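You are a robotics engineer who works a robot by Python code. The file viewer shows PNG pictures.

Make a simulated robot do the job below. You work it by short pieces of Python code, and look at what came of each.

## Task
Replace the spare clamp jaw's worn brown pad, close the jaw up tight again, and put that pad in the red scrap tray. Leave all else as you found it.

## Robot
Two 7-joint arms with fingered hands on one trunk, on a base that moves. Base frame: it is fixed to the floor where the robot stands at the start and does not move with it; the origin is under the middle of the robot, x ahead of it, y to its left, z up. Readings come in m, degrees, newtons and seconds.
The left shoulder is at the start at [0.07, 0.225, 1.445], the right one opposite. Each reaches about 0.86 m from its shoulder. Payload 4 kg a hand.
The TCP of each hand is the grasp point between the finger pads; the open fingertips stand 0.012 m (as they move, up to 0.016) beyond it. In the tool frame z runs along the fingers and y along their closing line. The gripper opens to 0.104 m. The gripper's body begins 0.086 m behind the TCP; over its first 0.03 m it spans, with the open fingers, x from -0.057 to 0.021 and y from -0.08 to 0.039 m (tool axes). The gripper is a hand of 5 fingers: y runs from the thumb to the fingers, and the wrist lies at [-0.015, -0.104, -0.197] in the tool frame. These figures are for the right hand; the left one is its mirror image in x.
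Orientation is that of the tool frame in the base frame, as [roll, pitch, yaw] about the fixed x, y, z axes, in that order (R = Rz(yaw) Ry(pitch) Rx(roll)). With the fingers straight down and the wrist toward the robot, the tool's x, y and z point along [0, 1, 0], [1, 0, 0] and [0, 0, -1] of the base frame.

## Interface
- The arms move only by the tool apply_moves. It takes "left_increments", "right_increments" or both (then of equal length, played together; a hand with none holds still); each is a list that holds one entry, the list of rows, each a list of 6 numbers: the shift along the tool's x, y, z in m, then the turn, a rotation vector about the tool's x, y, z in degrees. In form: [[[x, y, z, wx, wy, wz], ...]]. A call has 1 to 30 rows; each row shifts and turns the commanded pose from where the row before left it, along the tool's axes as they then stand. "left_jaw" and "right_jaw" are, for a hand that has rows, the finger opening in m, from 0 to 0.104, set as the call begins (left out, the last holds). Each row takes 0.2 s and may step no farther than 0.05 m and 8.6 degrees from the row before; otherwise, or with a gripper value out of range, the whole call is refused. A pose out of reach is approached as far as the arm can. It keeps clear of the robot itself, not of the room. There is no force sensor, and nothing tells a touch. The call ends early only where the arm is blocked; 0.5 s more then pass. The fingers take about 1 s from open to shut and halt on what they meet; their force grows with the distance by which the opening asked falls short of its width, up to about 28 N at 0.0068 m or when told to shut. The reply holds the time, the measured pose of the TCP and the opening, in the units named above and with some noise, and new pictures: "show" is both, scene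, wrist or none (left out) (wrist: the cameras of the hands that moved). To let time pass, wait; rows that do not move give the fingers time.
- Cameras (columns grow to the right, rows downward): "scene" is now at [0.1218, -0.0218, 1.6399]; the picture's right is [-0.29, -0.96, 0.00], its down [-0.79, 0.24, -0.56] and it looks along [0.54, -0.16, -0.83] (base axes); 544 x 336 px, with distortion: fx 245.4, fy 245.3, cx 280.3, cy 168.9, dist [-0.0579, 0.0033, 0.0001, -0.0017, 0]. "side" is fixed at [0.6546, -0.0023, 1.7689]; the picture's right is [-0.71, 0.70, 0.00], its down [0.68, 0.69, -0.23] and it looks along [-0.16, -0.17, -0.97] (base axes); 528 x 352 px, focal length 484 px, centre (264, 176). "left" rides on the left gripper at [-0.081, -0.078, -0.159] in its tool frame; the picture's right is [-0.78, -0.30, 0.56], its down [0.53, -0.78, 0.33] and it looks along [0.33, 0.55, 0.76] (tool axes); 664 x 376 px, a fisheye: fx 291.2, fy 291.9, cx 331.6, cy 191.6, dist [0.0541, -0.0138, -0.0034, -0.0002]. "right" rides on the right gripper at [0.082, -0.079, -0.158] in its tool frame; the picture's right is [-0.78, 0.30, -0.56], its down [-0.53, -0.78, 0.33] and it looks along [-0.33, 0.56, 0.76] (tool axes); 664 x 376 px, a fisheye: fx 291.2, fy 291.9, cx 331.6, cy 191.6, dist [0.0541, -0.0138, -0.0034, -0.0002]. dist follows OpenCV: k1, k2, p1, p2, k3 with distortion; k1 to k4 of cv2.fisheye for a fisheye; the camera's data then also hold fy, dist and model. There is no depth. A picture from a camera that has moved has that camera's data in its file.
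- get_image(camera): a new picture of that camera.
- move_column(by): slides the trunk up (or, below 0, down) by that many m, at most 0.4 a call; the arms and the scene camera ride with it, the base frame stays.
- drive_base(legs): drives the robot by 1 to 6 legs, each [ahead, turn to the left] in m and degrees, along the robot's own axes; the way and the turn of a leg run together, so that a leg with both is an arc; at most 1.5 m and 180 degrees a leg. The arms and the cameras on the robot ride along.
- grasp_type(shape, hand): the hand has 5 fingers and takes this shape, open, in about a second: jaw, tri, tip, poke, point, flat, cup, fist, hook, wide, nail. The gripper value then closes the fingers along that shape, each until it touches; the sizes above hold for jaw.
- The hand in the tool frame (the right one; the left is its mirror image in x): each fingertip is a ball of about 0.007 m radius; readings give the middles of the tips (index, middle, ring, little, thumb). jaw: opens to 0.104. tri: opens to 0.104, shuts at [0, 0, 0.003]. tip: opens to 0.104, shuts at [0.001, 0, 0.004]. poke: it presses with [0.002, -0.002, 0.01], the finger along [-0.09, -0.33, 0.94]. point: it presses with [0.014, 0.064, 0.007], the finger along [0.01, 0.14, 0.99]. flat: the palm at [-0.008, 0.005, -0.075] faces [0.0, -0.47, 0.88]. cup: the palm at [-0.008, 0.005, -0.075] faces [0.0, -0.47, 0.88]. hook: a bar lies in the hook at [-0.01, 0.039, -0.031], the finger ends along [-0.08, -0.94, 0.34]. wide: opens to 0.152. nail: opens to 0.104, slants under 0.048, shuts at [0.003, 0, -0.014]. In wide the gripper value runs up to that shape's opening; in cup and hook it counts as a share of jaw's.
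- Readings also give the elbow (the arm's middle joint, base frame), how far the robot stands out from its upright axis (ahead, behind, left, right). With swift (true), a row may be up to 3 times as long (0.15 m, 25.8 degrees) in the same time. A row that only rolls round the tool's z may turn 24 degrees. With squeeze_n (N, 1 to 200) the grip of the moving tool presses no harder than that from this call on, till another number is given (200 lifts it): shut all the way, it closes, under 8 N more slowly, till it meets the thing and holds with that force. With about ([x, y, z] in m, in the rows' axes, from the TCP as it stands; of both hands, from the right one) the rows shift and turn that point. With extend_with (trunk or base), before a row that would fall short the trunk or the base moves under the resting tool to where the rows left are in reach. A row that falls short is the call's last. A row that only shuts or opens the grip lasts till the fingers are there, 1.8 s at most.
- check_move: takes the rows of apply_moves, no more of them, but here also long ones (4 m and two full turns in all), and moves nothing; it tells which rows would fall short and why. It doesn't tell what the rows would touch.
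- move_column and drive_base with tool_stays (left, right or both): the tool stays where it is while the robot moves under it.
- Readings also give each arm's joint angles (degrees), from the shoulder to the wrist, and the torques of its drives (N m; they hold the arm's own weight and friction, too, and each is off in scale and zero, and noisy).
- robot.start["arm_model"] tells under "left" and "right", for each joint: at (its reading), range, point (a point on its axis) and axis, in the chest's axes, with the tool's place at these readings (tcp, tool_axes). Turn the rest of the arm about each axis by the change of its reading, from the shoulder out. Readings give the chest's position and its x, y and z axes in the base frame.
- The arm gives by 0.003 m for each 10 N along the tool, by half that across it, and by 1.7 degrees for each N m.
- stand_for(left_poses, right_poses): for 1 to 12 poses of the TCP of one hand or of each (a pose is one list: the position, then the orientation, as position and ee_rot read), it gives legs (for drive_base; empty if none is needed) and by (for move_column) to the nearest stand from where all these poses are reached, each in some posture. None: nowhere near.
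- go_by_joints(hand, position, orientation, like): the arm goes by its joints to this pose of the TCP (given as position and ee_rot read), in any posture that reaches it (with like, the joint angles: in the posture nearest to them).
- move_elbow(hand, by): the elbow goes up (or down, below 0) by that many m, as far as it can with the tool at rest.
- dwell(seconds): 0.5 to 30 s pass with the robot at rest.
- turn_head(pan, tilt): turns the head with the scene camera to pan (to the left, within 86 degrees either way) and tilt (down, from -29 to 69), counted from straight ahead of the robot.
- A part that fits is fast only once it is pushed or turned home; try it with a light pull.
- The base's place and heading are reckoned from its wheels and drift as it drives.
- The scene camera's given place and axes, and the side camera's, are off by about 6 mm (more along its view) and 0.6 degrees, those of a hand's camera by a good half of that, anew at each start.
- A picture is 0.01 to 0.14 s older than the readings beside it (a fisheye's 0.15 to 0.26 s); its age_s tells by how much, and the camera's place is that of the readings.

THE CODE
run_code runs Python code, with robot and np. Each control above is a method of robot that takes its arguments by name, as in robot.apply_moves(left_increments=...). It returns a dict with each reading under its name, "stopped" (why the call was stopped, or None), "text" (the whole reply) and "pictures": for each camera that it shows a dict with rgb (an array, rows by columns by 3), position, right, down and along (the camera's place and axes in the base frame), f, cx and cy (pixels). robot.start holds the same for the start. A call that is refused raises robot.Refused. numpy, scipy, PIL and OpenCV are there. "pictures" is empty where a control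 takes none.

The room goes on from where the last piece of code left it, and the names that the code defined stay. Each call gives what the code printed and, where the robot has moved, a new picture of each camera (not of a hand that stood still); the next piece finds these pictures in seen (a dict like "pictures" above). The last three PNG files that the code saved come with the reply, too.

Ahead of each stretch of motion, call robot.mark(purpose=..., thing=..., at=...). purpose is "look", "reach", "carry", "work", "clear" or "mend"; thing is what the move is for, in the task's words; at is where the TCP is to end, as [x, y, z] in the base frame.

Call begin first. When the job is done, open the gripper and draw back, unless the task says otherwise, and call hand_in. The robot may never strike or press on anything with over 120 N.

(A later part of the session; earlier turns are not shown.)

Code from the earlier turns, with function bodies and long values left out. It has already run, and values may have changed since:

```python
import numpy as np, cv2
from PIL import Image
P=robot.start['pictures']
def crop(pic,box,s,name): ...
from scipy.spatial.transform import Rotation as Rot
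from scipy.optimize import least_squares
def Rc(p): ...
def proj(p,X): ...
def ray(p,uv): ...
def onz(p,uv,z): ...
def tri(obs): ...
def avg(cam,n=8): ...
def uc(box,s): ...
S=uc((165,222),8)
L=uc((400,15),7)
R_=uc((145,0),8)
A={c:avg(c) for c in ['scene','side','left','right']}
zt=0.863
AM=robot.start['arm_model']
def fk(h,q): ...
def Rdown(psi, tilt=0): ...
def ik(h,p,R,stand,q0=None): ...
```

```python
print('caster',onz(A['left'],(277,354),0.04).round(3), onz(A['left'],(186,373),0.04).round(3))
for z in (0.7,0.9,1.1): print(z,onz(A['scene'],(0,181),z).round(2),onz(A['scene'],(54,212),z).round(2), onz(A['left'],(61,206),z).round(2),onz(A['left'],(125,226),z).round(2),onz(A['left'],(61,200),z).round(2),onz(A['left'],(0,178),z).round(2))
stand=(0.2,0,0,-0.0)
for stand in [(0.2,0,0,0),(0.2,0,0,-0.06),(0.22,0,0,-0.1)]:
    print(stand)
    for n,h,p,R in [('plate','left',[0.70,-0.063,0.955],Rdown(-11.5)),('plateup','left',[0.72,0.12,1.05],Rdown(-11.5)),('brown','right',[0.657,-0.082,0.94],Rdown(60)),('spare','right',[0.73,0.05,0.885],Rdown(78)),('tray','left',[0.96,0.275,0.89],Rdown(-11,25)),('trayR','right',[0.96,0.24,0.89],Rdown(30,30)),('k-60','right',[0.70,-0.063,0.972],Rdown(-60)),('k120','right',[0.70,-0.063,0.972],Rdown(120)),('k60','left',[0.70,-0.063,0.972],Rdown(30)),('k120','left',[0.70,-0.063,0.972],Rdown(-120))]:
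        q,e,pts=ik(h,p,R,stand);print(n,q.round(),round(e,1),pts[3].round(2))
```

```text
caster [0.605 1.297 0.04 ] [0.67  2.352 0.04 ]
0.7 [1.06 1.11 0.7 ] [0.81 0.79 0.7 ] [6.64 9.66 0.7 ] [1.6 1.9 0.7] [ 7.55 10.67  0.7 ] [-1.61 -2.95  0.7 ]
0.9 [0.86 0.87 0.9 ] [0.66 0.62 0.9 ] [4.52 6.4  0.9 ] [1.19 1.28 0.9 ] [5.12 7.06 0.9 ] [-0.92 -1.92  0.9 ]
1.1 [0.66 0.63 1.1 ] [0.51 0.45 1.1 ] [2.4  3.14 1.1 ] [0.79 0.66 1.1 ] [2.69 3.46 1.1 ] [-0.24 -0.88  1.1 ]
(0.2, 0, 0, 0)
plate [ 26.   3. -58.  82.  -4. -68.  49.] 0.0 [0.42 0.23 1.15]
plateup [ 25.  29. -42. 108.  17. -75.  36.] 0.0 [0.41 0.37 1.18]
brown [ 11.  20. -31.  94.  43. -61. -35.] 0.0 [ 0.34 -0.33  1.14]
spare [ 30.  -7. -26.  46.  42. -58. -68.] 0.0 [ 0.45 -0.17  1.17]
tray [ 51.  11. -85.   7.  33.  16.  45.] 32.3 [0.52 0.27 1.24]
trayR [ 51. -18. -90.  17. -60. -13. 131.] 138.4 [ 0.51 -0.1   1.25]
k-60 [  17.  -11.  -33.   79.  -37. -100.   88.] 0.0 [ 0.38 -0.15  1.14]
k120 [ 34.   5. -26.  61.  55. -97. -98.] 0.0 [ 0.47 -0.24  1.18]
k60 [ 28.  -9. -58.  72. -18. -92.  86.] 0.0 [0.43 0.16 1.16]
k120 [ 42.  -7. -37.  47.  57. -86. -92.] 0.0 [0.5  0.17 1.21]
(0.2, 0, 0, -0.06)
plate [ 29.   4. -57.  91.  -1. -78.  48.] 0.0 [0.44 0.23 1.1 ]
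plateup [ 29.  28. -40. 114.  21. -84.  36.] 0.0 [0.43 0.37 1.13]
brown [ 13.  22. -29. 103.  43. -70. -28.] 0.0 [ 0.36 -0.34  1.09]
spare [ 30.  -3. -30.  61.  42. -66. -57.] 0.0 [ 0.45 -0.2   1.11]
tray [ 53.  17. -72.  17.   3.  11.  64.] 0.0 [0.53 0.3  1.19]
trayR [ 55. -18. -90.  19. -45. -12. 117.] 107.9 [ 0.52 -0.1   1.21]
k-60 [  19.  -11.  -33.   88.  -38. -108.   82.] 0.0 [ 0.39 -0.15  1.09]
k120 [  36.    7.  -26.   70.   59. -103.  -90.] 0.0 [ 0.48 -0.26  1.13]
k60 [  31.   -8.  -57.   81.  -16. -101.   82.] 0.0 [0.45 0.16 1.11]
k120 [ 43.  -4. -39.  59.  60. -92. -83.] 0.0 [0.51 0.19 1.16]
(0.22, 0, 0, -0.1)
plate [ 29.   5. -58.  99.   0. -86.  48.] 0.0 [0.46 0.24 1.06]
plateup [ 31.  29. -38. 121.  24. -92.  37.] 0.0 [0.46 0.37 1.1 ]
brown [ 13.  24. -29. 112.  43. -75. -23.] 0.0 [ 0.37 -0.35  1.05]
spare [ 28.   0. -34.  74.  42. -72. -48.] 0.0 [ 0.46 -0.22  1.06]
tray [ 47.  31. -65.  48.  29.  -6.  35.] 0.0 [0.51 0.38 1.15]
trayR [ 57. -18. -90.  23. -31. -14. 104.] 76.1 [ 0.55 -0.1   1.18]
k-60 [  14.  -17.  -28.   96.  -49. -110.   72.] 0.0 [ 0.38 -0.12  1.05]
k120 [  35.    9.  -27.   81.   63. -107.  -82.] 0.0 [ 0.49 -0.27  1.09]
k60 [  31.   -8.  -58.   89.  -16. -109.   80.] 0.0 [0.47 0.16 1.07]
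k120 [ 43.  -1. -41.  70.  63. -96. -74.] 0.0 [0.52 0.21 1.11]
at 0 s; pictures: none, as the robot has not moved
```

```python
A0=A
robot.mark(purpose='reach',thing='spare clamp jaw',at=[0.704,0.165,1.13])
r=robot.drive_base(legs=[[0.22,0]])
print(r['text'])
A1={c:avg(c) for c in ['scene','side','left','right']}
def around(pic,X,half,s,name):
    u=proj(pic,X)[0]; box=(int(u[0])-half,int(u[1])-half,int(u[0])+half,int(u[1])+half)
    crop(pic,box,s,name); print(name,'box',box,'scale',s); return uc(box,s)
L1=around(A1['left'],[0.69,-0.04,0.92],100,6,'a.png')
R1=around(A1['right'],[0.69,-0.05,0.92],100,6,'b.png')
C1=around(A1['scene'],[0.69,-0.04,0.92],45,12,'c.png')
```

```text
time_s: 1.8
left_position: [0.7009, 0.1674, 1.1315]
left_ee_rot: [180.0, 0.1, 89.9]
left_gripper_width: 0.1037
left_shape: jaw
left_fingertips: [[-0.0063, 0.0582, 0.0032], [0.0112, 0.0585, 0.0035], [0.0277, 0.0605, 0.0004], [0.0432, 0.0568, -0.0188], [-0.0003, -0.0582, 0.002]]
left_joint angles: [24.3, 33.4, -35.5, 124.4, 18.1, -93.2, 45.4]
left_joint torques: [9.79, 2.66, 4.31, 4.34, -0.73, 0.49, 0.01]
left_elbow: [0.4178, 0.3973, 1.1973]
right_position: [0.6361, -0.2864, 1.0759]
right_ee_rot: [179.9, 0.0, 90.1]
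right_gripper_width: 0.1036
right_shape: jaw
right_fingertips: [[0.0065, 0.0578, 0.0024], [-0.0109, 0.0598, 0.0036], [-0.0286, 0.0589, -0.0003], [-0.0423, 0.0571, -0.0189], [0.0002, -0.0593, 0.0018]]
right_joint angles: [-10.2, 36.0, -2.3, 129.6, 22.3, -76.9, 24.2]
right_joint torques: [5.07, 6.84, 4.03, 6.21, -0.44, 0.84, 0.04]
right_elbow: [0.2599, -0.4149, 1.1769]
trunk travel left (down, up): [-0.94, 0.0]
robot x, y, heading: [0.2211, 0.0043, -0.0]
stands out: [0.557, 0.27, 0.474, 0.495]
chest position: [0.2156, 0.002, 1.4449]
chest axes: [[1.0, 0.0002, 0.0031], [-0.0002, 1.0, 0.0], [-0.0031, 0.0, 1.0]]
head pan, tilt: [-16.9, 55.6]
a.png box (471, 94, 671, 294) scale 6
b.png box (4, 20, 204, 220) scale 6
c.png box (209, 162, 299, 252) scale 12
at 2 s; pictures: scene, right, left, side, a.png, b.png, c.png
```

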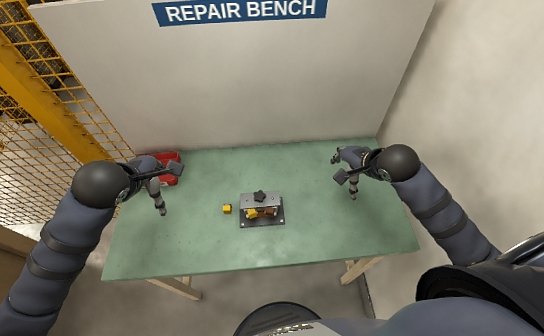

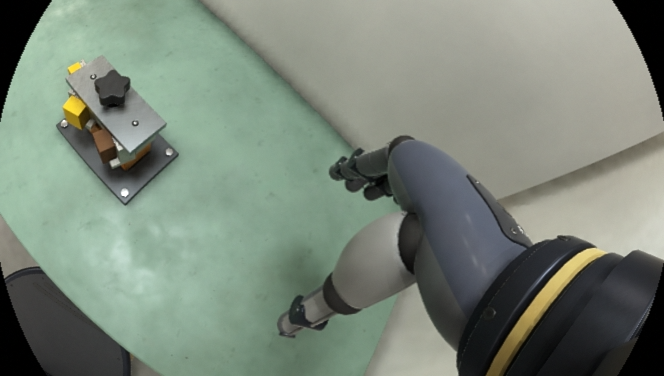

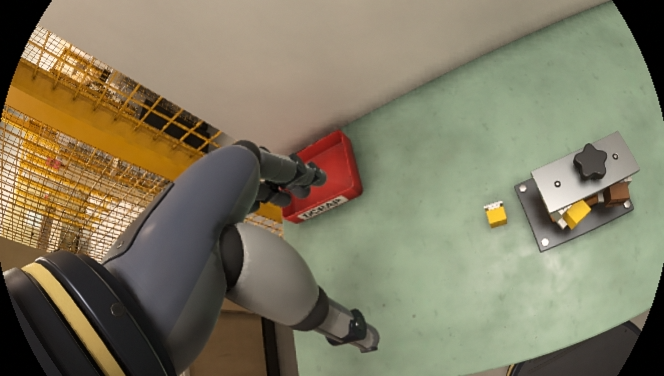

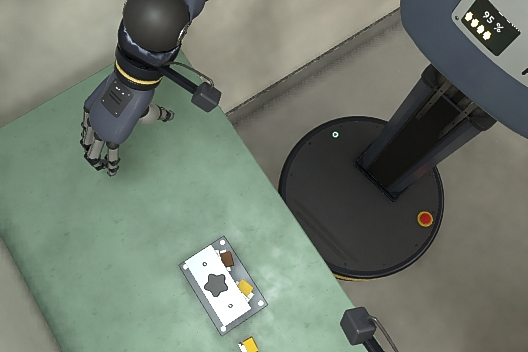

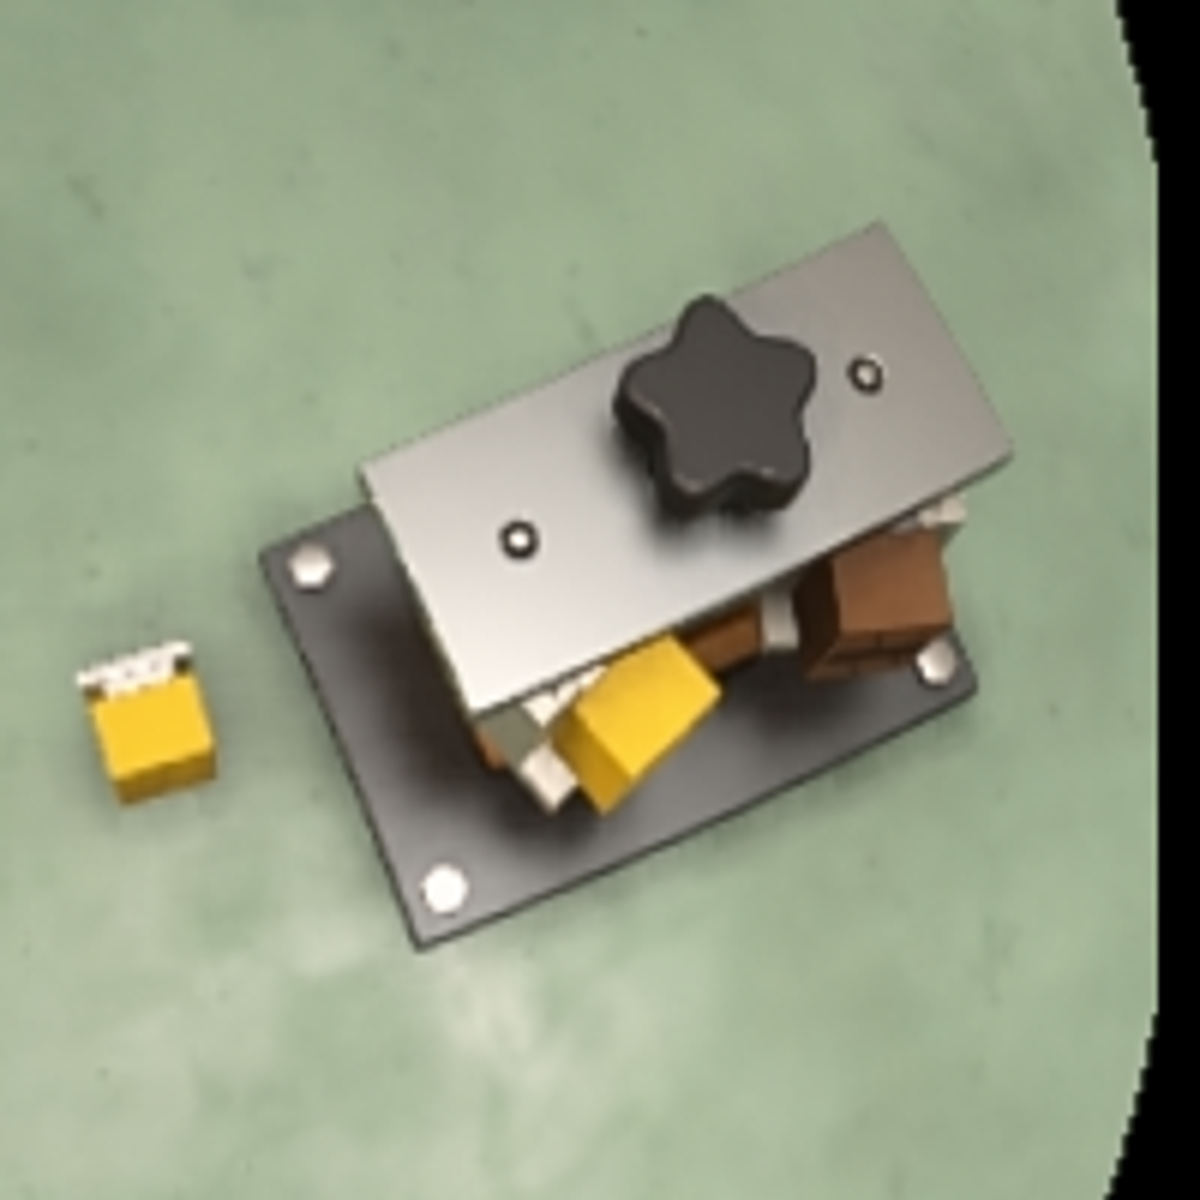

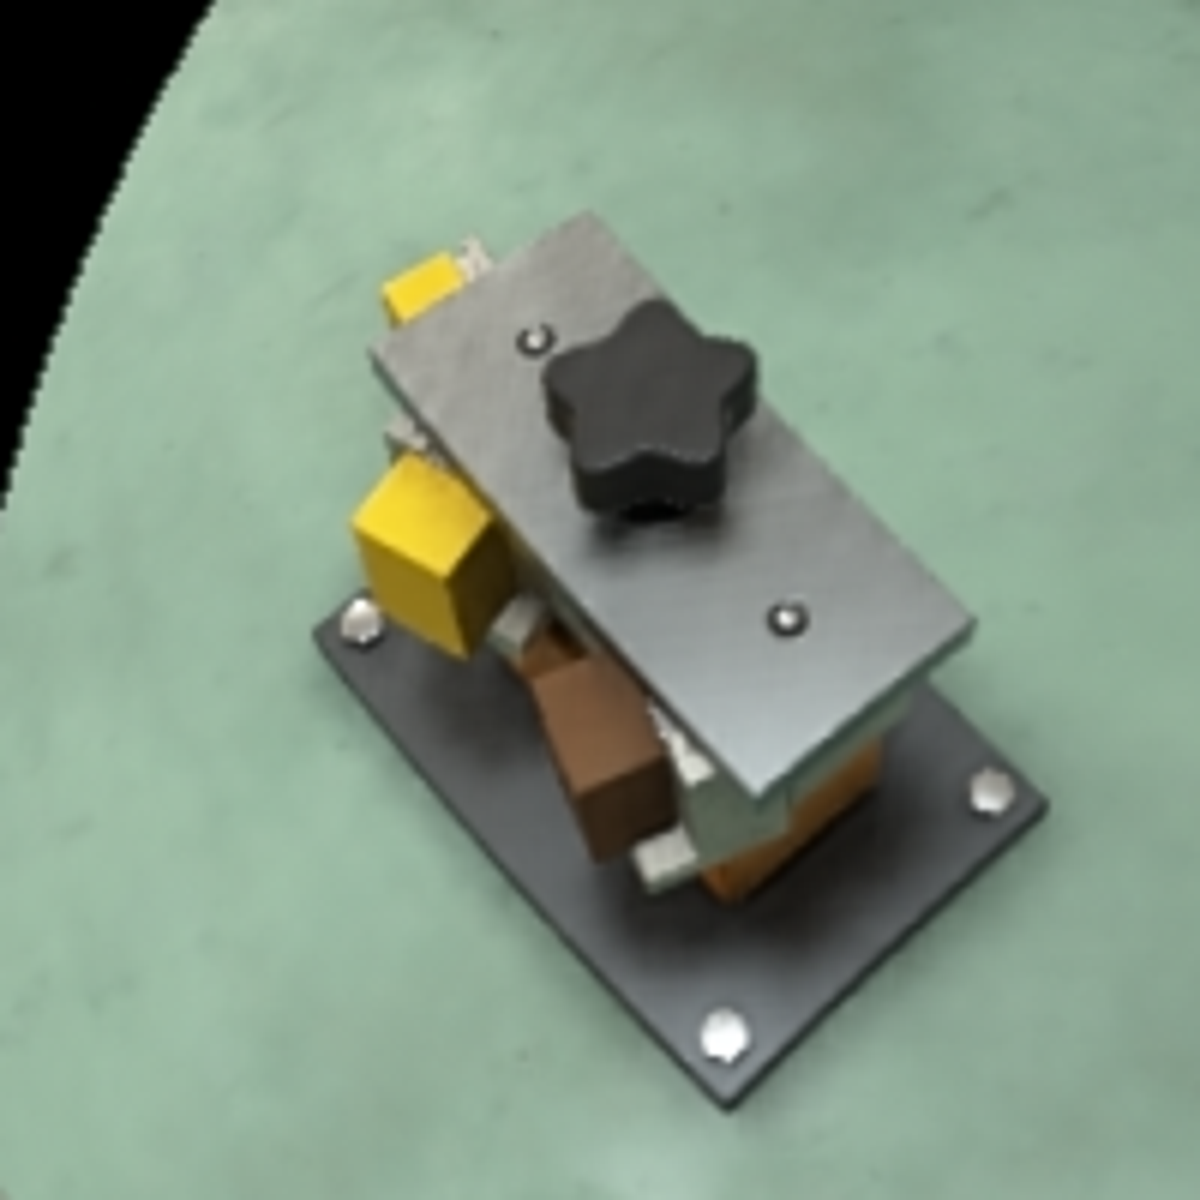

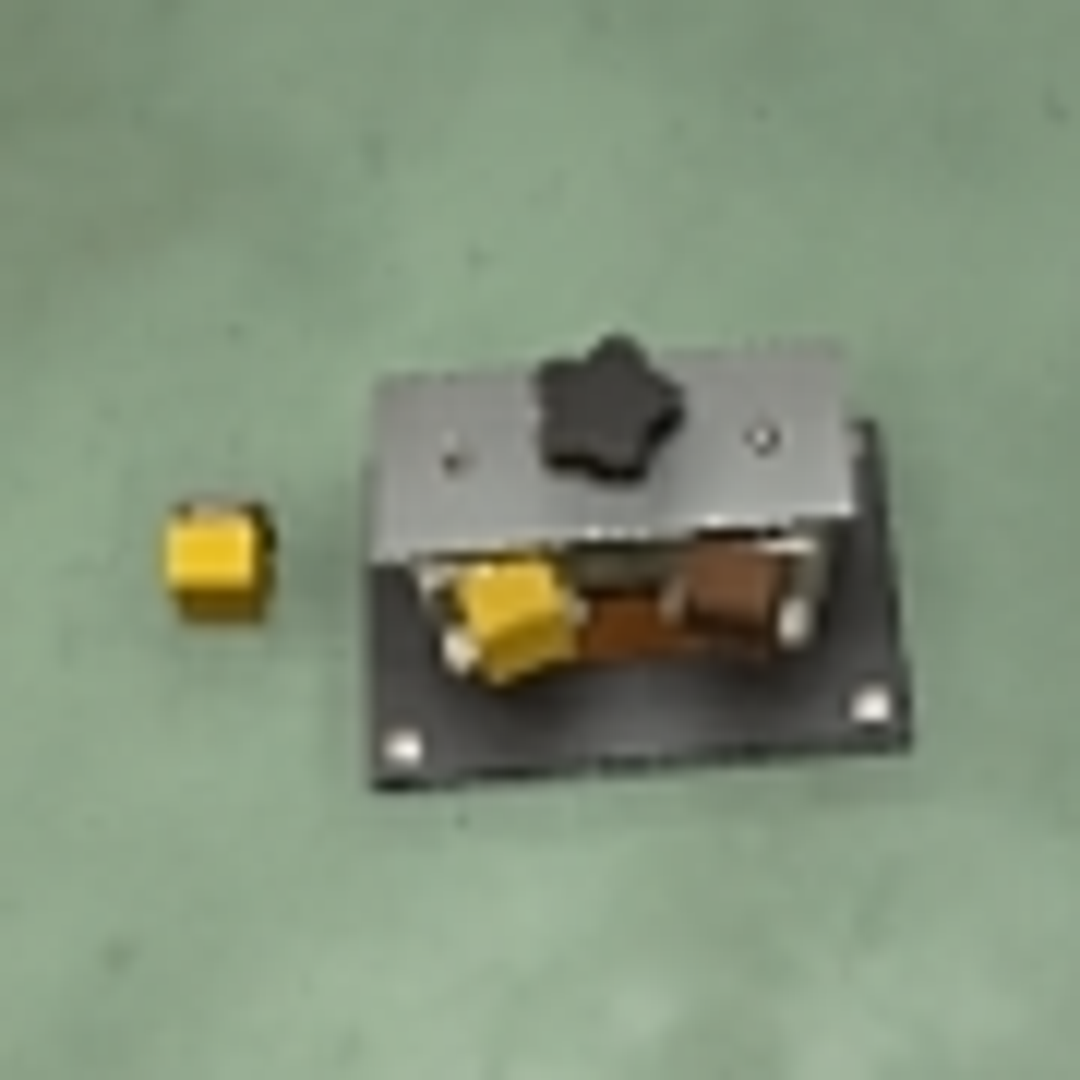

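```python
def avg(cam,n=8):
    ims=[];ps=[]
    for i in range(n):
        r=robot.get_image(camera=cam); p=r['pictures'][cam]; ims.append(p['rgb'].astype(float)); ps.append(p)
    p=dict(p); p['f32']=np.mean(ims,0); p['rgb']=np.clip(p['f32']+.5,0,255).astype(np.uint8)
    p['sd']=np.std([q['position'] for q in ps],0)
    p['position']=np.mean([q['position'] for q in ps],0)
    M=np.mean([Rc(q) for q in ps],0); U,_,Vt=np.linalg.svd(M); M=U@Vt
    p['right'],p['down'],p['along']=M; p['cam']=cam; p['r']={k:v for k,v in r.items() if k!='pictures'}
    return p
A1={c:avg(c,12) for c in ['scene','side','left','right']}
for c in A1: print(c,A1[c]['position'].round(4),A1[c]['sd'].round(5))
print(A1['left']['r'])
for c in A0: A0[c]['cam']=c
C0=uc((195,125),11)
OBS=[] # (pic, stand, {name:uv})
def add(pic,stand,f,d): OBS.append((pic,stand,{k:np.array(f(*v)) for k,v in d.items()}))
add(A0['side'],1,S,dict(sFR=(459,163),sFL=(765,649),sBL=(466,855),sBR=(163,357),pinR=(318,337),pinL=(523,671),pFR=(370,184),pBR=(160,316),pFL=(690,688),pBL=(476,832),knob=(410,502),brFR=(522,233),brFL=(551,346),yFR=(624,455),yFL=(709,527),spFR=(695,917),bFR=(470,108),bFL=(825,660),bBL=(455,916),bBR=(106,346)))
add(A0['left'],0,L,dict(sFR=(920,545),sFL=(427,770),sBL=(303,536),pinR=(700,210),pinL=(368,369),pFR=(853,250),pBR=(724,108),pFL=(328,490),pBL=(240,345),knob=(514,207),brFR=(803,388),brFL=(695,412),yFR=(570,465),yFL=(488,538),spFR=(196,662),spFL=(108,696),bFR=(975,570),bFL=(415,825),bBL=(266,538)))
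add(A0['right'],0,R_,dict(sFR=(558,665),sFL=(152,272),sBR=(811,505),pinR=(749,207),pFR=(733,334),pBR=(915,241),brFR=(542,316),brFL=(492,229),yFR=(388,137),yFL=(293,85),spFR=(220,38),bFR=(549,735),bFL=(88,285),bBR=(861,528)))
add(A1['left'],1,L1,dict(sFR=(936,663),sFL=(444,889),sBL=(311,567),pinR=(866,374),pinL=(519,539),pFR=(1015,450),pBR=(882,220),pFL=(472,712),pBL=(360,467),knob=(722,394),brFR=(951,622),brFL=(838,633),yFR=(721,690),yFL=(632,779),spFR=(215,748),spFL=(116,773),bFR=(979,686),bFL=(419,947),bBL=(258,556)))
add(A1['right'],1,R1,dict(sFR=(724,1036),sFL=(361,621),sBR=(991,791),pinR=(787,619),pinL=(535,340),pFR=(757,796),pBR=(977,621),pFL=(370,350),pBL=(588,209),knob=(649,388),brFR=(582,795),brFL=(531,680),yFR=(446,575),yFL=(351,523),spFL=(381,289),bFR=(729,1103),bFL=(313,633),bBR=(1049,802)))
add(A1['scene'],1,C1,dict(sFR=(871,705),sFL=(404,747),pinR=(762,436),pinL=(455,458),pFR=(857,513),pBR=(846,340),pFL=(371,560),pBL=(378,378),bFR=(914,745),bFL=(369,787)))
G0=dict(x=.70,y=-.062,yaw=-11.5,usf=-.043,usb=.037,vs=.064,zs=.875,ubf=-.052,ubb=.046,vb=.073,zb=.87,upf=-.025,upb=.025,vp=.06,zp=.956,upin=0,vpin=.038,zpin=.956,zk=.978)
free0=dict(brFR=[.646,-.088,.948],brFL=[.657,-.067,.948],yFR=[.6625,-.04,.948],yFL=[.66,-.017,.948],spFR=[.72,.039,.894],spFL=[.72,.06,.894])
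def loc2w(g,u,v,z):
    a=np.radians(g['yaw']); return np.array([g['x']+u*np.cos(a)-v*np.sin(a),g['y']+u*np.sin(a)+v*np.cos(a),z])
def w2loc(g,X):
    a=np.radians(g['yaw']); d=np.array(X[:2])-[g['x'],g['y']]; return np.array([d[0]*np.cos(a)+d[1]*np.sin(a),-d[0]*np.sin(a)+d[1]*np.cos(a),X[2]])
def model(g):
    M={}
    for fb,F in (('f','F'),('b','B')):
        for sg,Sd in ((1,'L'),(-1,'R')):
            for t in 'sbp': M[t+F+Sd]=loc2w(g,g['u'+t+fb],sg*g['v'+t],g['z'+t])
    M['pinL']=loc2w(g,g['upin'],g['vpin'],g['zpin']);M['pinR']=loc2w(g,g['upin'],-g['vpin'],g['zpin']);M['knob']=loc2w(g,0,0,g['zk'])
    return M
CAMS=['left','right','scene','side']
def corr(p,e):
    q=dict(p); R=Rc(p); q['position']=p['position']+R.T@e[:3]
    q['right'],q['down'],q['along']=Rot.from_rotvec(e[3:6]).as_matrix().T@R; return q
def BA(verbose=True,pj=0.0004,rj=0.05):
    global G,FREE,ERR
    gk=list(G0); fk_=list(free0); n=len(OBS)
    x0=np.r_[[G0[k] for k in gk],np.ravel([free0[k] for k in fk_]),np.zeros(24),np.zeros(3),np.zeros(6*n)]
    def unpack(x):
        g=dict(zip(gk,x)); i=len(gk); fr={k:x[i+3*j:i+3*j+3] for j,k in enumerate(fk_)}; i+=3*len(fk_)
        return g,fr,{c:x[i+6*j:i+6*j+6] for j,c in enumerate(CAMS)},x[i+24:i+27],x[i+27:].reshape(n,6)
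    def res(x,show=False):
        g,fr,E,od,J=unpack(x); M=model(g); M.update(fr); out=[]
        for (p,st,d),j in zip(OBS,J):
            X=np.array([M[k] for k in d])
            if st==0: X=X@Rot.from_euler('z',od[2]).as_matrix().T+[od[0],od[1],0]
            e=proj(corr(p,E[p['cam']]+j),X)-np.array(list(d.values()))
            if show: print(p['cam'],'rms',np.sqrt((e**2).mean()).round(2),{k:v.round(1).tolist() for k,v in zip(d,e) if np.abs(v).max()>0.7},'jit',(j[:3]*1e3).round(1),np.degrees(j[3:]).round(2))
            out.append(e.ravel()/0.3)
        for c in CAMS:
            s=.55 if c in('left','right') else 1
            out.append(E[c]/np.r_[.004*s,.004*s,.006*s,[np.radians(.45*s)]*3])
        out.append(od/[.002,.002,.003]); out.append((J/np.r_[[pj]*3,[np.radians(rj)]*3]).ravel())
        return np.concatenate(out)
    s=least_squares(res,x0,loss='soft_l1',f_scale=2,x_scale='jac'); G,FREE,ERR,od,J=unpack(s.x)
    cov=np.linalg.inv(s.jac.T@s.jac); sd=np.sqrt(np.diag(cov))
    if verbose:
        res(s.x,True); print({k:(round(v,4),round(e,4)) for (k,v),e in zip(G.items(),sd)})
        for k,v in FREE.items(): print(k,v.round(4),w2loc(G,v).round(4))
        for c in CAMS: print(c,(ERR[c][:3]*1e3).round(1),np.degrees(ERR[c][3:]).round(2))
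        print('odo',od.round(4))
def cc(p): return corr(p,ERR[p['cam']])
BA()
```

```text
scene [ 0.3361 -0.0197  1.6403] [0. 0. 0.]
side [ 0.6546 -0.0023  1.7689] [0. 0. 0.]
left [0.6219 0.0872 1.2904] [0. 0. 0.]
right [ 0.5575 -0.203   1.2349] [0. 0. 0.]
{'stopped': None, 'text': 'taken', 'taken': ''}
side rms 0.22 {} jit [ 0. -0.  0.] [-0.01 -0.   -0.  ]
left rms 0.3 {'pFL': [-0.1, 0.9], 'brFL': [-0.8, 0.0]} jit [-0.2 -0.1 -0.4] [ 0.04  0.01 -0.01]
right rms 0.31 {} jit [ 0.1 -0.1 -0.2] [ 0.02 -0.02  0.01]
left rms 0.26 {} jit [0.2 0.1 0.6] [-0.03 -0.01  0.  ]
right rms 0.26 {'brFR': [-0.7, -0.2]} jit [0.  0.1 0.1] [-0.04  0.03 -0.02]
scene rms 0.28 {} jit [-0.  0.  0.] [ 0.   -0.   -0.01]
{'x': (np.float64(0.6998), np.float64(0.0026)), 'y': (np.float64(-0.0578), np.float64(0.0018)), 'yaw': (np.float64(-10.9372), np.float64(0.1822)), 'usf': (np.float64(-0.0413), np.float64(0.0005)), 'usb': (np.float64(0.0387), np.float64(0.0006)), 'vs': (np.float64(0.0647), np.float64(0.0005)), 'zs': (np.float64(0.8737), np.float64(0.0048)), 'ubf': (np.float64(-0.0502), np.float64(0.0005)), 'ubb': (np.float64(0.0486), np.float64(0.0007)), 'vb': (np.float64(0.0741), np.float64(0.0006)), 'zb': (np.float64(0.8685), np.float64(0.0048)), 'upf': (np.float64(-0.0258), np.float64(0.0004)), 'upb': (np.float64(0.0256), np.float64(0.0004)), 'vp': (np.float64(0.0614), np.float64(0.0004)), 'zp': (np.float64(0.9562), np.float64(0.0042)), 'upin': (np.float64(-0.0002), np.float64(0.0003)), 'vpin': (np.float64(0.0398), np.float64(0.0003)), 'zpin': (np.float64(0.9573), np.float64(0.0042)), 'zk': (np.float64(0.9812), np.float64(0.0041))}
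brFR [ 0.6476 -0.0847  0.9472] [-0.0462 -0.0363  0.9472]
brFL [ 0.659  -0.0637  0.9469] [-0.0389 -0.0135  0.9469]
yFR [ 0.664  -0.0366  0.948 ] [-0.0391  0.0141  0.948 ]
yFL [ 0.6612 -0.0135  0.9472] [-0.0463  0.0362  0.9472]
spFR [0.722  0.0429 0.8921] [0.0027 0.1032 0.8921]
spFL [0.7288 0.0649 0.8925] [0.0052 0.126  0.8925]
left [ 0.5 -0.2  7.5] [ 0.25  0.04 -0.3 ]
right [ 3.1 -0.6 -5.3] [-0.47  0.3  -0.13]
scene [-1.2  2.6  9.1] [ 0.29 -0.3  -0.52]
side [ 5.8 -2.5  0.4] [-0.48 -0.07 -0.16]
odo [ 0.0015 -0.0012 -0.0004]
at 2 s; pictures: none, as the robot has not moved
```

```python
for p,f,pts in [(A0['side'],S,[(360,417),(474,419),(503,528),(406,600),(313,526)]),(A1['right'],R1,[(655,297),(756,358),(712,462),(585,470),(542,372)]),(A1['left'],L1,[(706,294),(815,365),(800,474),(685,492),(616,396)]),(A1['right'],R1,[(700,337),(722,408),(650,446),(572,412),(606,340)])]:
    o=[]
    for uv in pts:
        X=onz(cc(p),f(*uv),G['zk']); d=X[:2]-[G['x'],G['y']]; o.append((round(np.hypot(*d),4),round(np.degrees(np.arctan2(d[1],d[0])),1)))
    print(np.array(o).tolist())
from PIL import ImageDraw
def overlay(pic,box,s,name,lines=(),pts=(),gamma=1.0,raw=False):
    a=(255*(pic['rgb']/255.)**gamma).astype(np.uint8)
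    im=Image.fromarray(a).crop(box); im=im.resize((im.width*s,im.height*s),Image.BICUBIC); d=ImageDraw.Draw(im)
    q=pic if raw else cc(pic)
    T=lambda X:(proj(q,X)+.5-np.array(box[:2]))*s-.5
    for X,col in lines: d.line([tuple(u) for u in T(X)],fill=col,width=1)
    for X,col in pts:
        for u in T(X): d.line([u[0]-4,u[1],u[0]+4,u[1]],fill=col);d.line([u[0],u[1]-4,u[0],u[1]+4],fill=col)
    im.save(name); return uc(box,s)
def star(c,z,a0,r0=0.0168,r1=0.0029):
    t=np.radians(np.arange(0,361,3)); r=r0+r1*np.cos(5*(t-np.radians(a0))); return np.c_[c[0]+r*np.cos(t),c[1]+r*np.sin(t),0*t+z]
def circ(c,z,r): return star(c,z,0,r,0)
kc=[G['x'],G['y']]
overlay(A1['right'],(85,60,145,120),16,'a.png',[(star(kc,G['zk'],-27),'red'),(star(kc,G['zk']-.014,-27),'cyan'),(circ(kc,G['zp'],.011),'yellow')],gamma=.5)
overlay(A1['right'],(260,130,430,350),5,'b.png',gamma=.6)
overlay(A1['left'],(240,130,410,370),5,'c.png',gamma=.6)
```

```text
[[0.0196, -101.7], [0.0202, -171.6], [0.0191, 120.1], [0.019, 44.0], [0.0199, -30.5]]
[[0.0206, 43.5], [0.019, -28.6], [0.0185, -103.5], [0.019, -173.8], [0.0204, 117.1]]
[[0.0198, -34.1], [0.0198, -107.0], [0.0192, -171.5], [0.0192, 118.5], [0.0197, 53.9]]
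[[0.0138, 7.0], [0.0128, -67.1], [0.0114, -138.8], [0.0144, 146.2], [0.0144, 79.6]]
at 2 s; pictures: a.png, b.png, c.png
```

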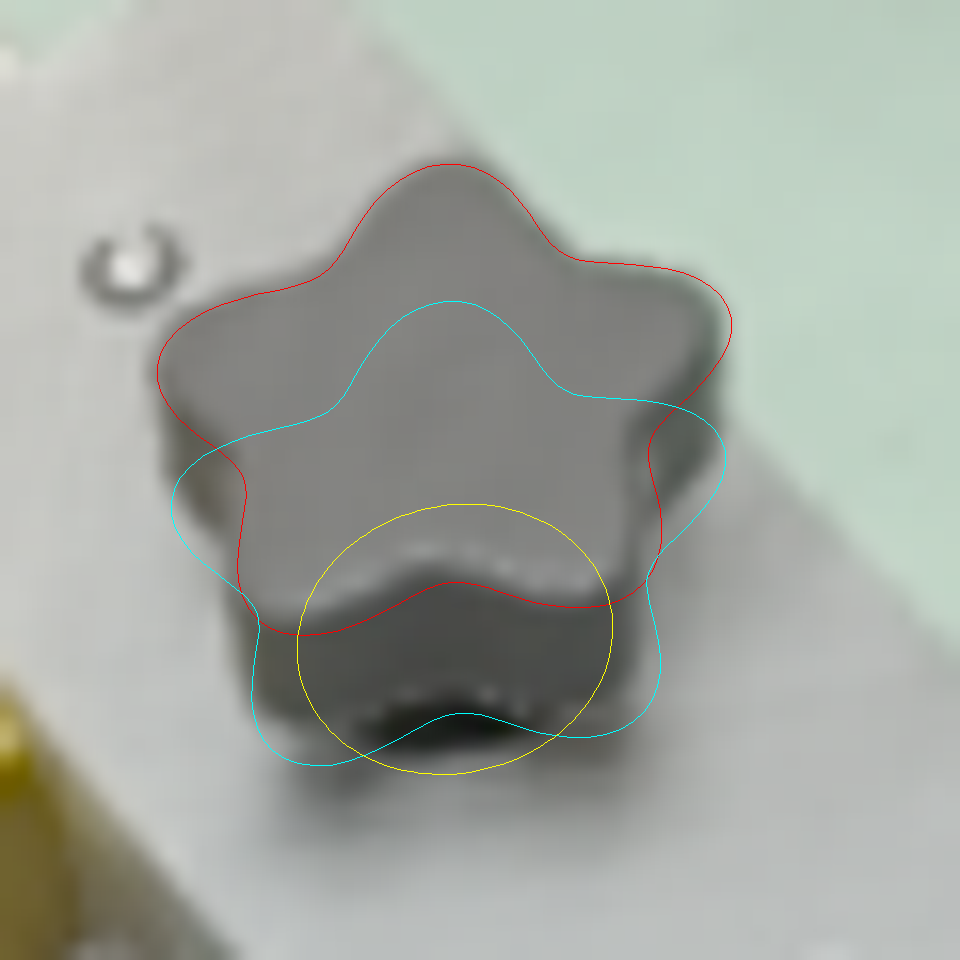

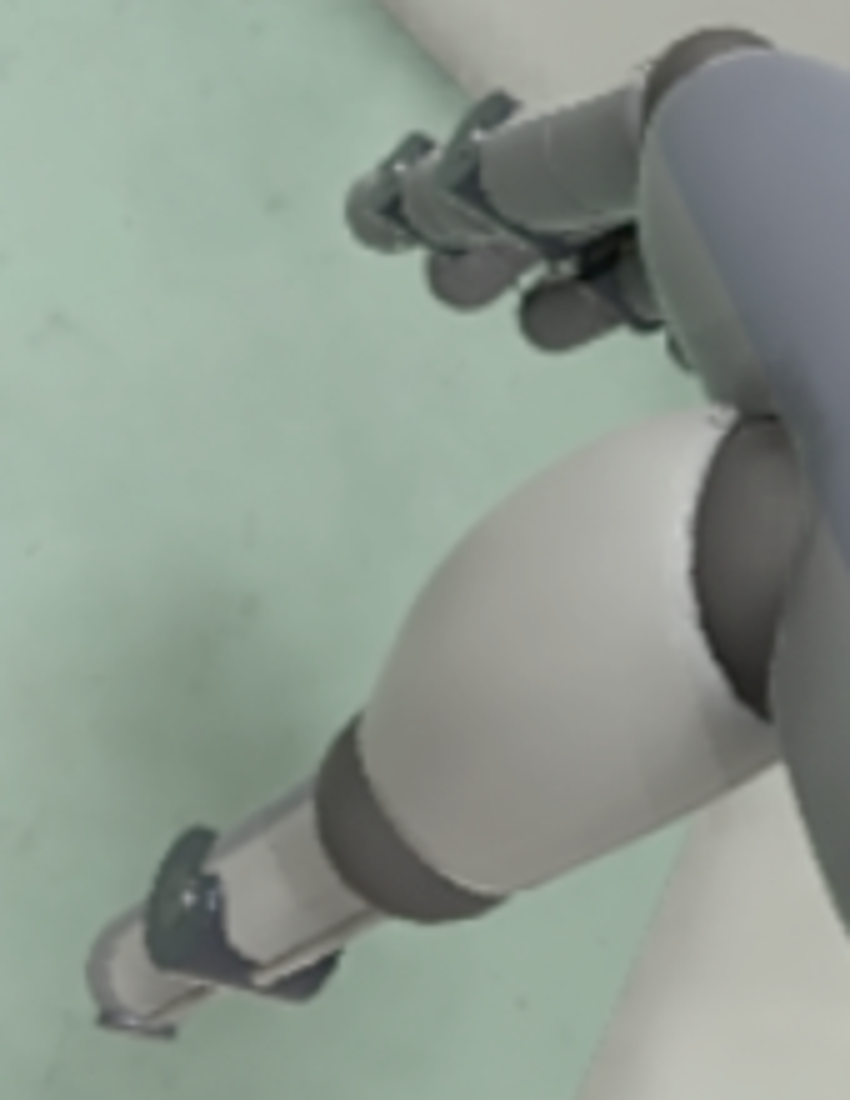

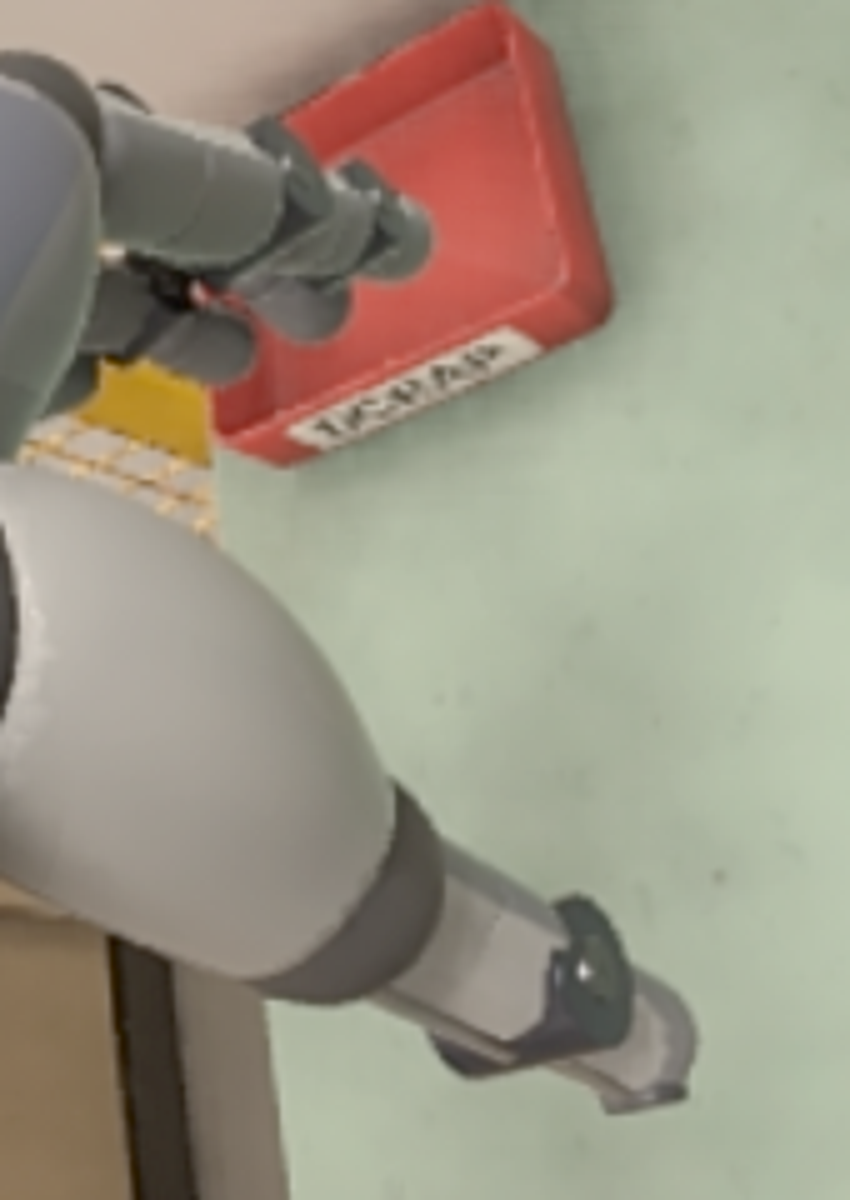

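```python
last=r
def pose(r,h): return np.array(r[h+'_position'],float),Rot.from_euler('xyz',r[h+'_ee_rot'],degrees=True).as_matrix()
# camera in the tool frame
CT={}
for h in('left','right'):
    Ts=[]
    for rr,pic in((robot.start,P[h]),(r,A1[h])):
        p,R=pose(rr,h); Ts.append((R.T@(pic['position']-p),Rc(pic)@R))
    print(h,Ts[0][0].round(4),Ts[1][0].round(4),np.degrees(Rot.from_matrix(Ts[0][1]@Ts[1][1].T).magnitude()))
    q=dict(A1[h]); q['position']=(Ts[0][0]+Ts[1][0])/2; q['right'],q['down'],q['along']=Rot.from_matrix([Ts[0][1],Ts[1][1]]).mean().as_matrix(); CT[h]=q
fR=uc((260,130),5);fL=uc((240,130),5)
TIPS=[('right',np.array(r['right_fingertips'])[[0,1,2,4]],np.array([fR(388,209),fR(468,269),fR(558,313),fR(139,967)])),
      ('left',np.array(r['left_fingertips'])[[0,1,2,4]],np.array([fL(391,238),fL(310,300),fL(217,345),fL(643,1040)]))]
for h,X,u in TIPS: print(h,'raw',(proj(CT[h],X)-u).round(1).tolist(),'corr',(proj(cc(CT[h]),X)-u).round(1).tolist())
def BA(verbose=True,pj=0.0004,rj=0.05,st=1.0):
    global G,FREE,ERR
    gk=list(G0); fk_=list(free0); n=len(OBS)
    x0=np.r_[[G0[k] for k in gk],np.ravel([free0[k] for k in fk_]),np.zeros(24),np.zeros(3),np.zeros(6*n)]
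    def unpack(x):
        g=dict(zip(gk,x)); i=len(gk); fr={k:x[i+3*j:i+3*j+3] for j,k in enumerate(fk_)}; i+=3*len(fk_)
        return g,fr,{c:x[i+6*j:i+6*j+6] for j,c in enumerate(CAMS)},x[i+24:i+27],x[i+27:].reshape(n,6)
    def res(x,show=False):
        g,fr,E,od,J=unpack(x); M=model(g); M.update(fr); out=[]
        for (p,sd_,d),j in zip(OBS,J):
            X=np.array([M[k] for k in d])
            if sd_==0: X=X@Rot.from_euler('z',od[2]).as_matrix().T+[od[0],od[1],0]
            e=proj(corr(p,E[p['cam']]+j),X)-np.array(list(d.values()))
            if show: print(p['cam'],'rms',np.sqrt((e**2).mean()).round(2),{k:v.round(1).tolist() for k,v in zip(d,e) if np.abs(v).max()>0.8},'jit',(j[:3]*1e3).round(1),np.degrees(j[3:]).round(2))
            out.append(e.ravel()/0.3)
        for h,X,u in TIPS:
            e=proj(corr(CT[h],E[h]),X)-u; out.append(e.ravel()/st)
            if show: print('tips',h,e.round(1).tolist())
        for c in CAMS:
            s=.55 if c in('left','right') else 1
            out.append(E[c]/np.r_[.004*s,.004*s,.007*s,[np.radians(.45*s)]*3])
        out.append(od/[.002,.002,.003]); out.append((J/np.r_[[pj]*3,[np.radians(rj)]*3]).ravel())
        return np.concatenate(out)
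    s=least_squares(res,x0,loss='soft_l1',f_scale=2,x_scale='jac'); G,FREE,ERR,od,J=unpack(s.x)
    cov=np.linalg.inv(s.jac.T@s.jac); sd=np.sqrt(np.diag(cov))
    if verbose:
        res(s.x,True); print(', '.join(f'{k} {v:.4f}({e*1e4:.0f})' for (k,v),e in zip(G.items(),sd)))
        for k,v in FREE.items(): print(k,v.round(4),w2loc(G,v).round(4))
        for c in CAMS: print(c,(ERR[c][:3]*1e3).round(1),np.degrees(ERR[c][3:]).round(2))
        print('odo',od.round(4))
BA()
from scipy.interpolate import PchipInterpolator
from scipy.spatial.transform import Slerp
def rows_between(seq):
    out=[]
    for (p0,R0),(p1,R1) in zip(seq[:-1],seq[1:]):
        out.append([float(v) for v in np.r_[R0.T@(p1-p0),np.degrees(Rot.from_matrix(R0.T@R1).as_rotvec())]])
    return out
def path(start,wps,step=0.035,ang=8.0,n=None,ease=True):
    # smooth path through waypoints [(p,R),..]
    W=[start]+[(np.array(p,float),R) for p,R in wps]
    c=[max(np.linalg.norm(b[0]-a[0])/step,np.degrees(Rot.from_matrix(a[1].T@b[1]).magnitude())/ang,1e-3) for a,b in zip(W[:-1],W[1:])]
    t=np.r_[0,np.cumsum(c)]; f=PchipInterpolator(t,np.array([w[0] for w in W])); sl=Slerp(t,Rot.from_matrix([w[1] for w in W]))
    N=n or max(1,int(np.ceil(t[-1])))
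    while True:
        w=np.ones(N)
        if ease and N>3: w[0]=.6; w[-1]=.5
        s=np.clip(np.r_[0,np.cumsum(w)]/w.sum()*t[-1],0,t[-1])
        seq=[(f(x),sl(x).as_matrix()) for x in s]; rows=rows_between(seq); a=np.array(rows)
        if np.linalg.norm(a[:,:3],axis=1).max()<0.049 and np.linalg.norm(a[:,3:],axis=1).max()<8.55: return seq
        N+=1
CMD={h:pose(r,h) for h in('left','right')}
def psi_of(R): return np.degrees(np.arctan2(R[1,1],R[0,1]))
def report(r,hs):
    for h in hs:
        p,R=pose(r,h); print(h,'t',r['time_s'],'pos',p,'psi %.1f'%psi_of(R),'err mm',((p-CMD[h][0])*1e3).round(1),'rot',np.degrees(Rot.from_matrix(R@CMD[h][1].T).as_rotvec()).round(1),'w',r[h+'_gripper_width'],'stop',r['stopped'])
def play(seqs,jaw={},quiet=False,**kw):
    global last
    N=max(len(s) for s in seqs.values())-1; a={}
    for h,s in seqs.items():
        rows=rows_between(s); rows+=[[0.]*6]*(N-len(rows)); a[h+'_increments']=[rows]
        if h in jaw: a[h+'_jaw']=jaw[h]
    r=robot.apply_moves(**a,**kw); last=r
    for h,s in seqs.items(): CMD[h]=s[-1]
    if not quiet or r['stopped']: report(r,seqs)
    if r['stopped']: print(r['text'])
    return r
def go(h,wps,jaw=None,step=0.035,ang=8.0,n=None,ease=True,**kw):
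    return play({h:path(CMD[h],wps,step,ang,n,ease)},{} if jaw is None else {h:jaw},**kw)
def check(h,wps):
    seq=[CMD[h]]+[(np.array(p,float),R) for p,R in wps]
    print(robot.check_move(**{h+'_increments':[rows_between(seq)]})['text'])
K=np.array([G['x'],G['y'],G['zk']-.004])
check('left',[(K+[0,0,.06],Rdown(-99)),(K,Rdown(-99)),(K,Rdown(-27)),(K,Rdown(45)),(K,Rdown(-27)),(K,Rdown(-125))])
```

```text
left [-0.0808 -0.0791 -0.1575] [-0.0806 -0.0789 -0.1588] 0.2173494399182099
right [ 0.0827 -0.0777 -0.1586] [ 0.0835 -0.0782 -0.1591] 0.06812200758792177
right raw [[7.3, 5.9], [7.7, 4.6], [8.6, 6.9], [11.4, 9.4]] corr [[1.5, 4.6], [1.7, 3.1], [2.2, 5.1], [5.5, 3.7]]
left raw [[3.5, -2.9], [3.0, -3.2], [3.6, -4.3], [-1.0, -10.0]] corr [[2.4, -2.1], [1.2, -2.0], [1.2, -3.0], [-1.3, -2.5]]
side rms 0.22 {} jit [ 0. -0. -0.] [-0. -0.  0.]
left rms 0.31 {'pFL': [-0.0, 0.9]} jit [-0.2 -0.1 -0.5] [ 0.04  0.01 -0.01]
right rms 0.31 {} jit [ 0.1 -0.2 -0.2] [ 0.03 -0.02  0.02]
left rms 0.26 {} jit [0.3 0.1 0.6] [-0.03 -0.01 -0.  ]
right rms 0.26 {} jit [-0.   0.   0.2] [-0.04  0.03 -0.01]
scene rms 0.27 {} jit [-0.  0.  0.] [ 0. -0. -0.]
tips right [[-1.1, 0.4], [-0.7, -1.0], [0.0, 1.1], [1.9, 0.3]]
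tips left [[1.3, -0.1], [0.2, 0.0], [0.1, -1.0], [-1.7, 0.4]]
x 0.7009(10), y -0.0602(6), yaw -11.1199(1234), usf -0.0418(4), usb 0.0389(5), vs 0.0653(3), zs 0.8689(24), ubf -0.0508(4), ubb 0.0489(6), vb 0.0748(3), zb 0.8636(24), upf -0.0260(3), upb 0.0258(4), vp 0.0620(3), zp 0.9522(20), upin -0.0003(3), vpin 0.0402(2), zpin 0.9533(20), zk 0.9775(19)
brFR [ 0.648  -0.0871  0.9432] [-0.0467 -0.0366  0.9432]
brFL [ 0.6596 -0.066   0.9429] [-0.0393 -0.0136  0.9429]
yFR [ 0.6648 -0.0386  0.944 ] [-0.0395  0.0142  0.944 ]
yFL [ 0.662  -0.0153  0.9431] [-0.0468  0.0366  0.9431]
spFR [0.7235 0.0415 0.8874] [0.0026 0.1042 0.8874]
spFL [0.7305 0.0636 0.8879] [0.0052 0.1272 0.8879]
left [ 0.8 -1.5  8.4] [ 0.3   0.16 -0.09]
right [ 5.3  2.  -3.6] [-0.62  0.29 -0.02]
scene [-0.2  2.2  6.8] [ 0.24 -0.17 -0.41]
side [ 3.8 -3.3 -3.3] [-0.43 -0.01  0.  ]
odo [ 0.0034 -0.0018 -0.0007]
every row is in reach
left fingertips at the last pose, as now bent (base frame): [[0.665, -0.104, 0.969], [0.679, -0.114, 0.968], [0.692, -0.125, 0.972], [0.706, -0.131, 0.991], [0.737, -0.011, 0.97]]
at 2 s; pictures: scene, side
```

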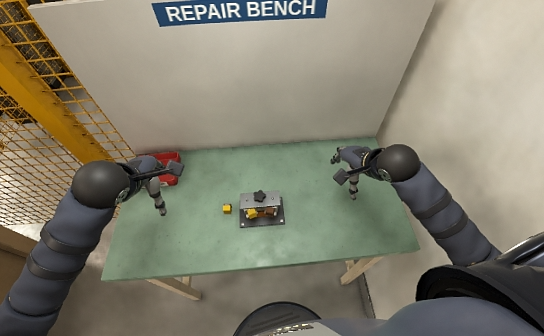

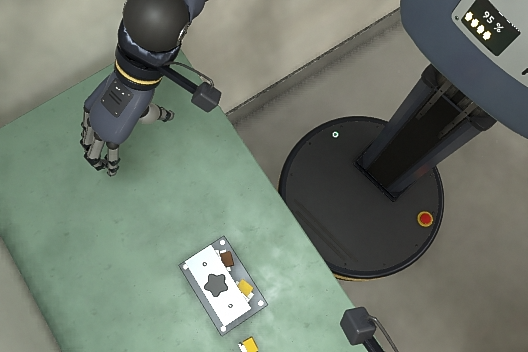

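```python
K=np.array([G['x'],G['y'],G['zk']-.003])
robot.mark(purpose='reach',thing='star knob of the clamp jaw',at=K.round(4).tolist())
r=robot.grasp_type(shape='tri',hand='left'); print(r['left_fingertips'])
r=go('left',[(K+[0,0.06,0.085],Rdown(-72)),(K+[0,0,0.04],Rdown(-99))],jaw=0.056)
print(r['text'])
A2={c:avg(c) for c in ['left','right']}
L2=around(A2['left'],[0.70,-0.06,0.94],120,5,'a.png')
R2=around(A2['right'],[0.70,-0.06,0.97],90,6,'b.png')
```

```text
[[-0.0074, 0.0575, 0.0033], [0.0087, 0.0592, 0.0039], [0.025, -0.007, -0.0534], [0.0364, -0.0088, -0.0563], [0.0003, -0.0602, 0.0018]]
left t 5.9 pos [ 0.7025 -0.06    1.0139] psi -99.2 err mm [ 1.6  0.2 -0.6] rot [ 0.1  0.2 -0.2] w 0.0555 stop None
time_s: 5.9
left_position: [0.7025, -0.06, 1.0139]
left_ee_rot: [-179.9, 0.2, -9.2]
left_gripper_width: 0.0555
left_shape: tri
left_fingertips: [[-0.0089, 0.0352, 0.0042], [0.009, 0.0345, 0.003], [0.0256, -0.0073, -0.0564], [0.0353, -0.0083, -0.0617], [0.0003, -0.0353, 0.0028]]
left_joint angles: [44.3, 10.2, -59.9, 73.2, 71.3, -68.4, -54.6]
left_joint torques: [14.08, -3.03, 4.98, 5.17, 0.32, 0.31, 0.04]
left_elbow: [0.5272, 0.2707, 1.2156]
right_position: [0.6392, -0.2859, 1.0762]
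right_ee_rot: [-180.0, 0.0, 90.1]
right_gripper_width: 0.1036
right_shape: jaw
right_fingertips: [[0.0065, 0.0578, 0.0024], [-0.0109, 0.0598, 0.0036], [-0.0286, 0.0589, -0.0003], [-0.0423, 0.0571, -0.0189], [0.0002, -0.0593, 0.0018]]
right_joint angles: [-10.2, 36.0, -2.3, 129.6, 22.3, -76.9, 24.2]
right_joint torques: [5.06, 7.2, 3.78, 5.96, -0.31, 0.74, 0.0]
right_elbow: [0.2599, -0.4168, 1.1762]
left joints allow a turn about the tool's z of: [70.0, -110.0]
trunk travel left (down, up): [-0.94, 0.0]
robot x, y, heading: [0.2211, 0.0043, -0.0]
stands out: [0.572, 0.27, 0.345, 0.494]
chest position: [0.2197, 0.0023, 1.4451]
chest axes: [[1.0, 0.0002, 0.0], [-0.0002, 1.0, -0.0001], [0.0, 0.0001, 1.0]]
head pan, tilt: [-16.9, 55.6]
a.png box (261, 135, 501, 375) scale 5
b.png box (22, 3, 202, 183) scale 6
at 6 s; pictures: scene, right, left, side, a.png, b.png
```

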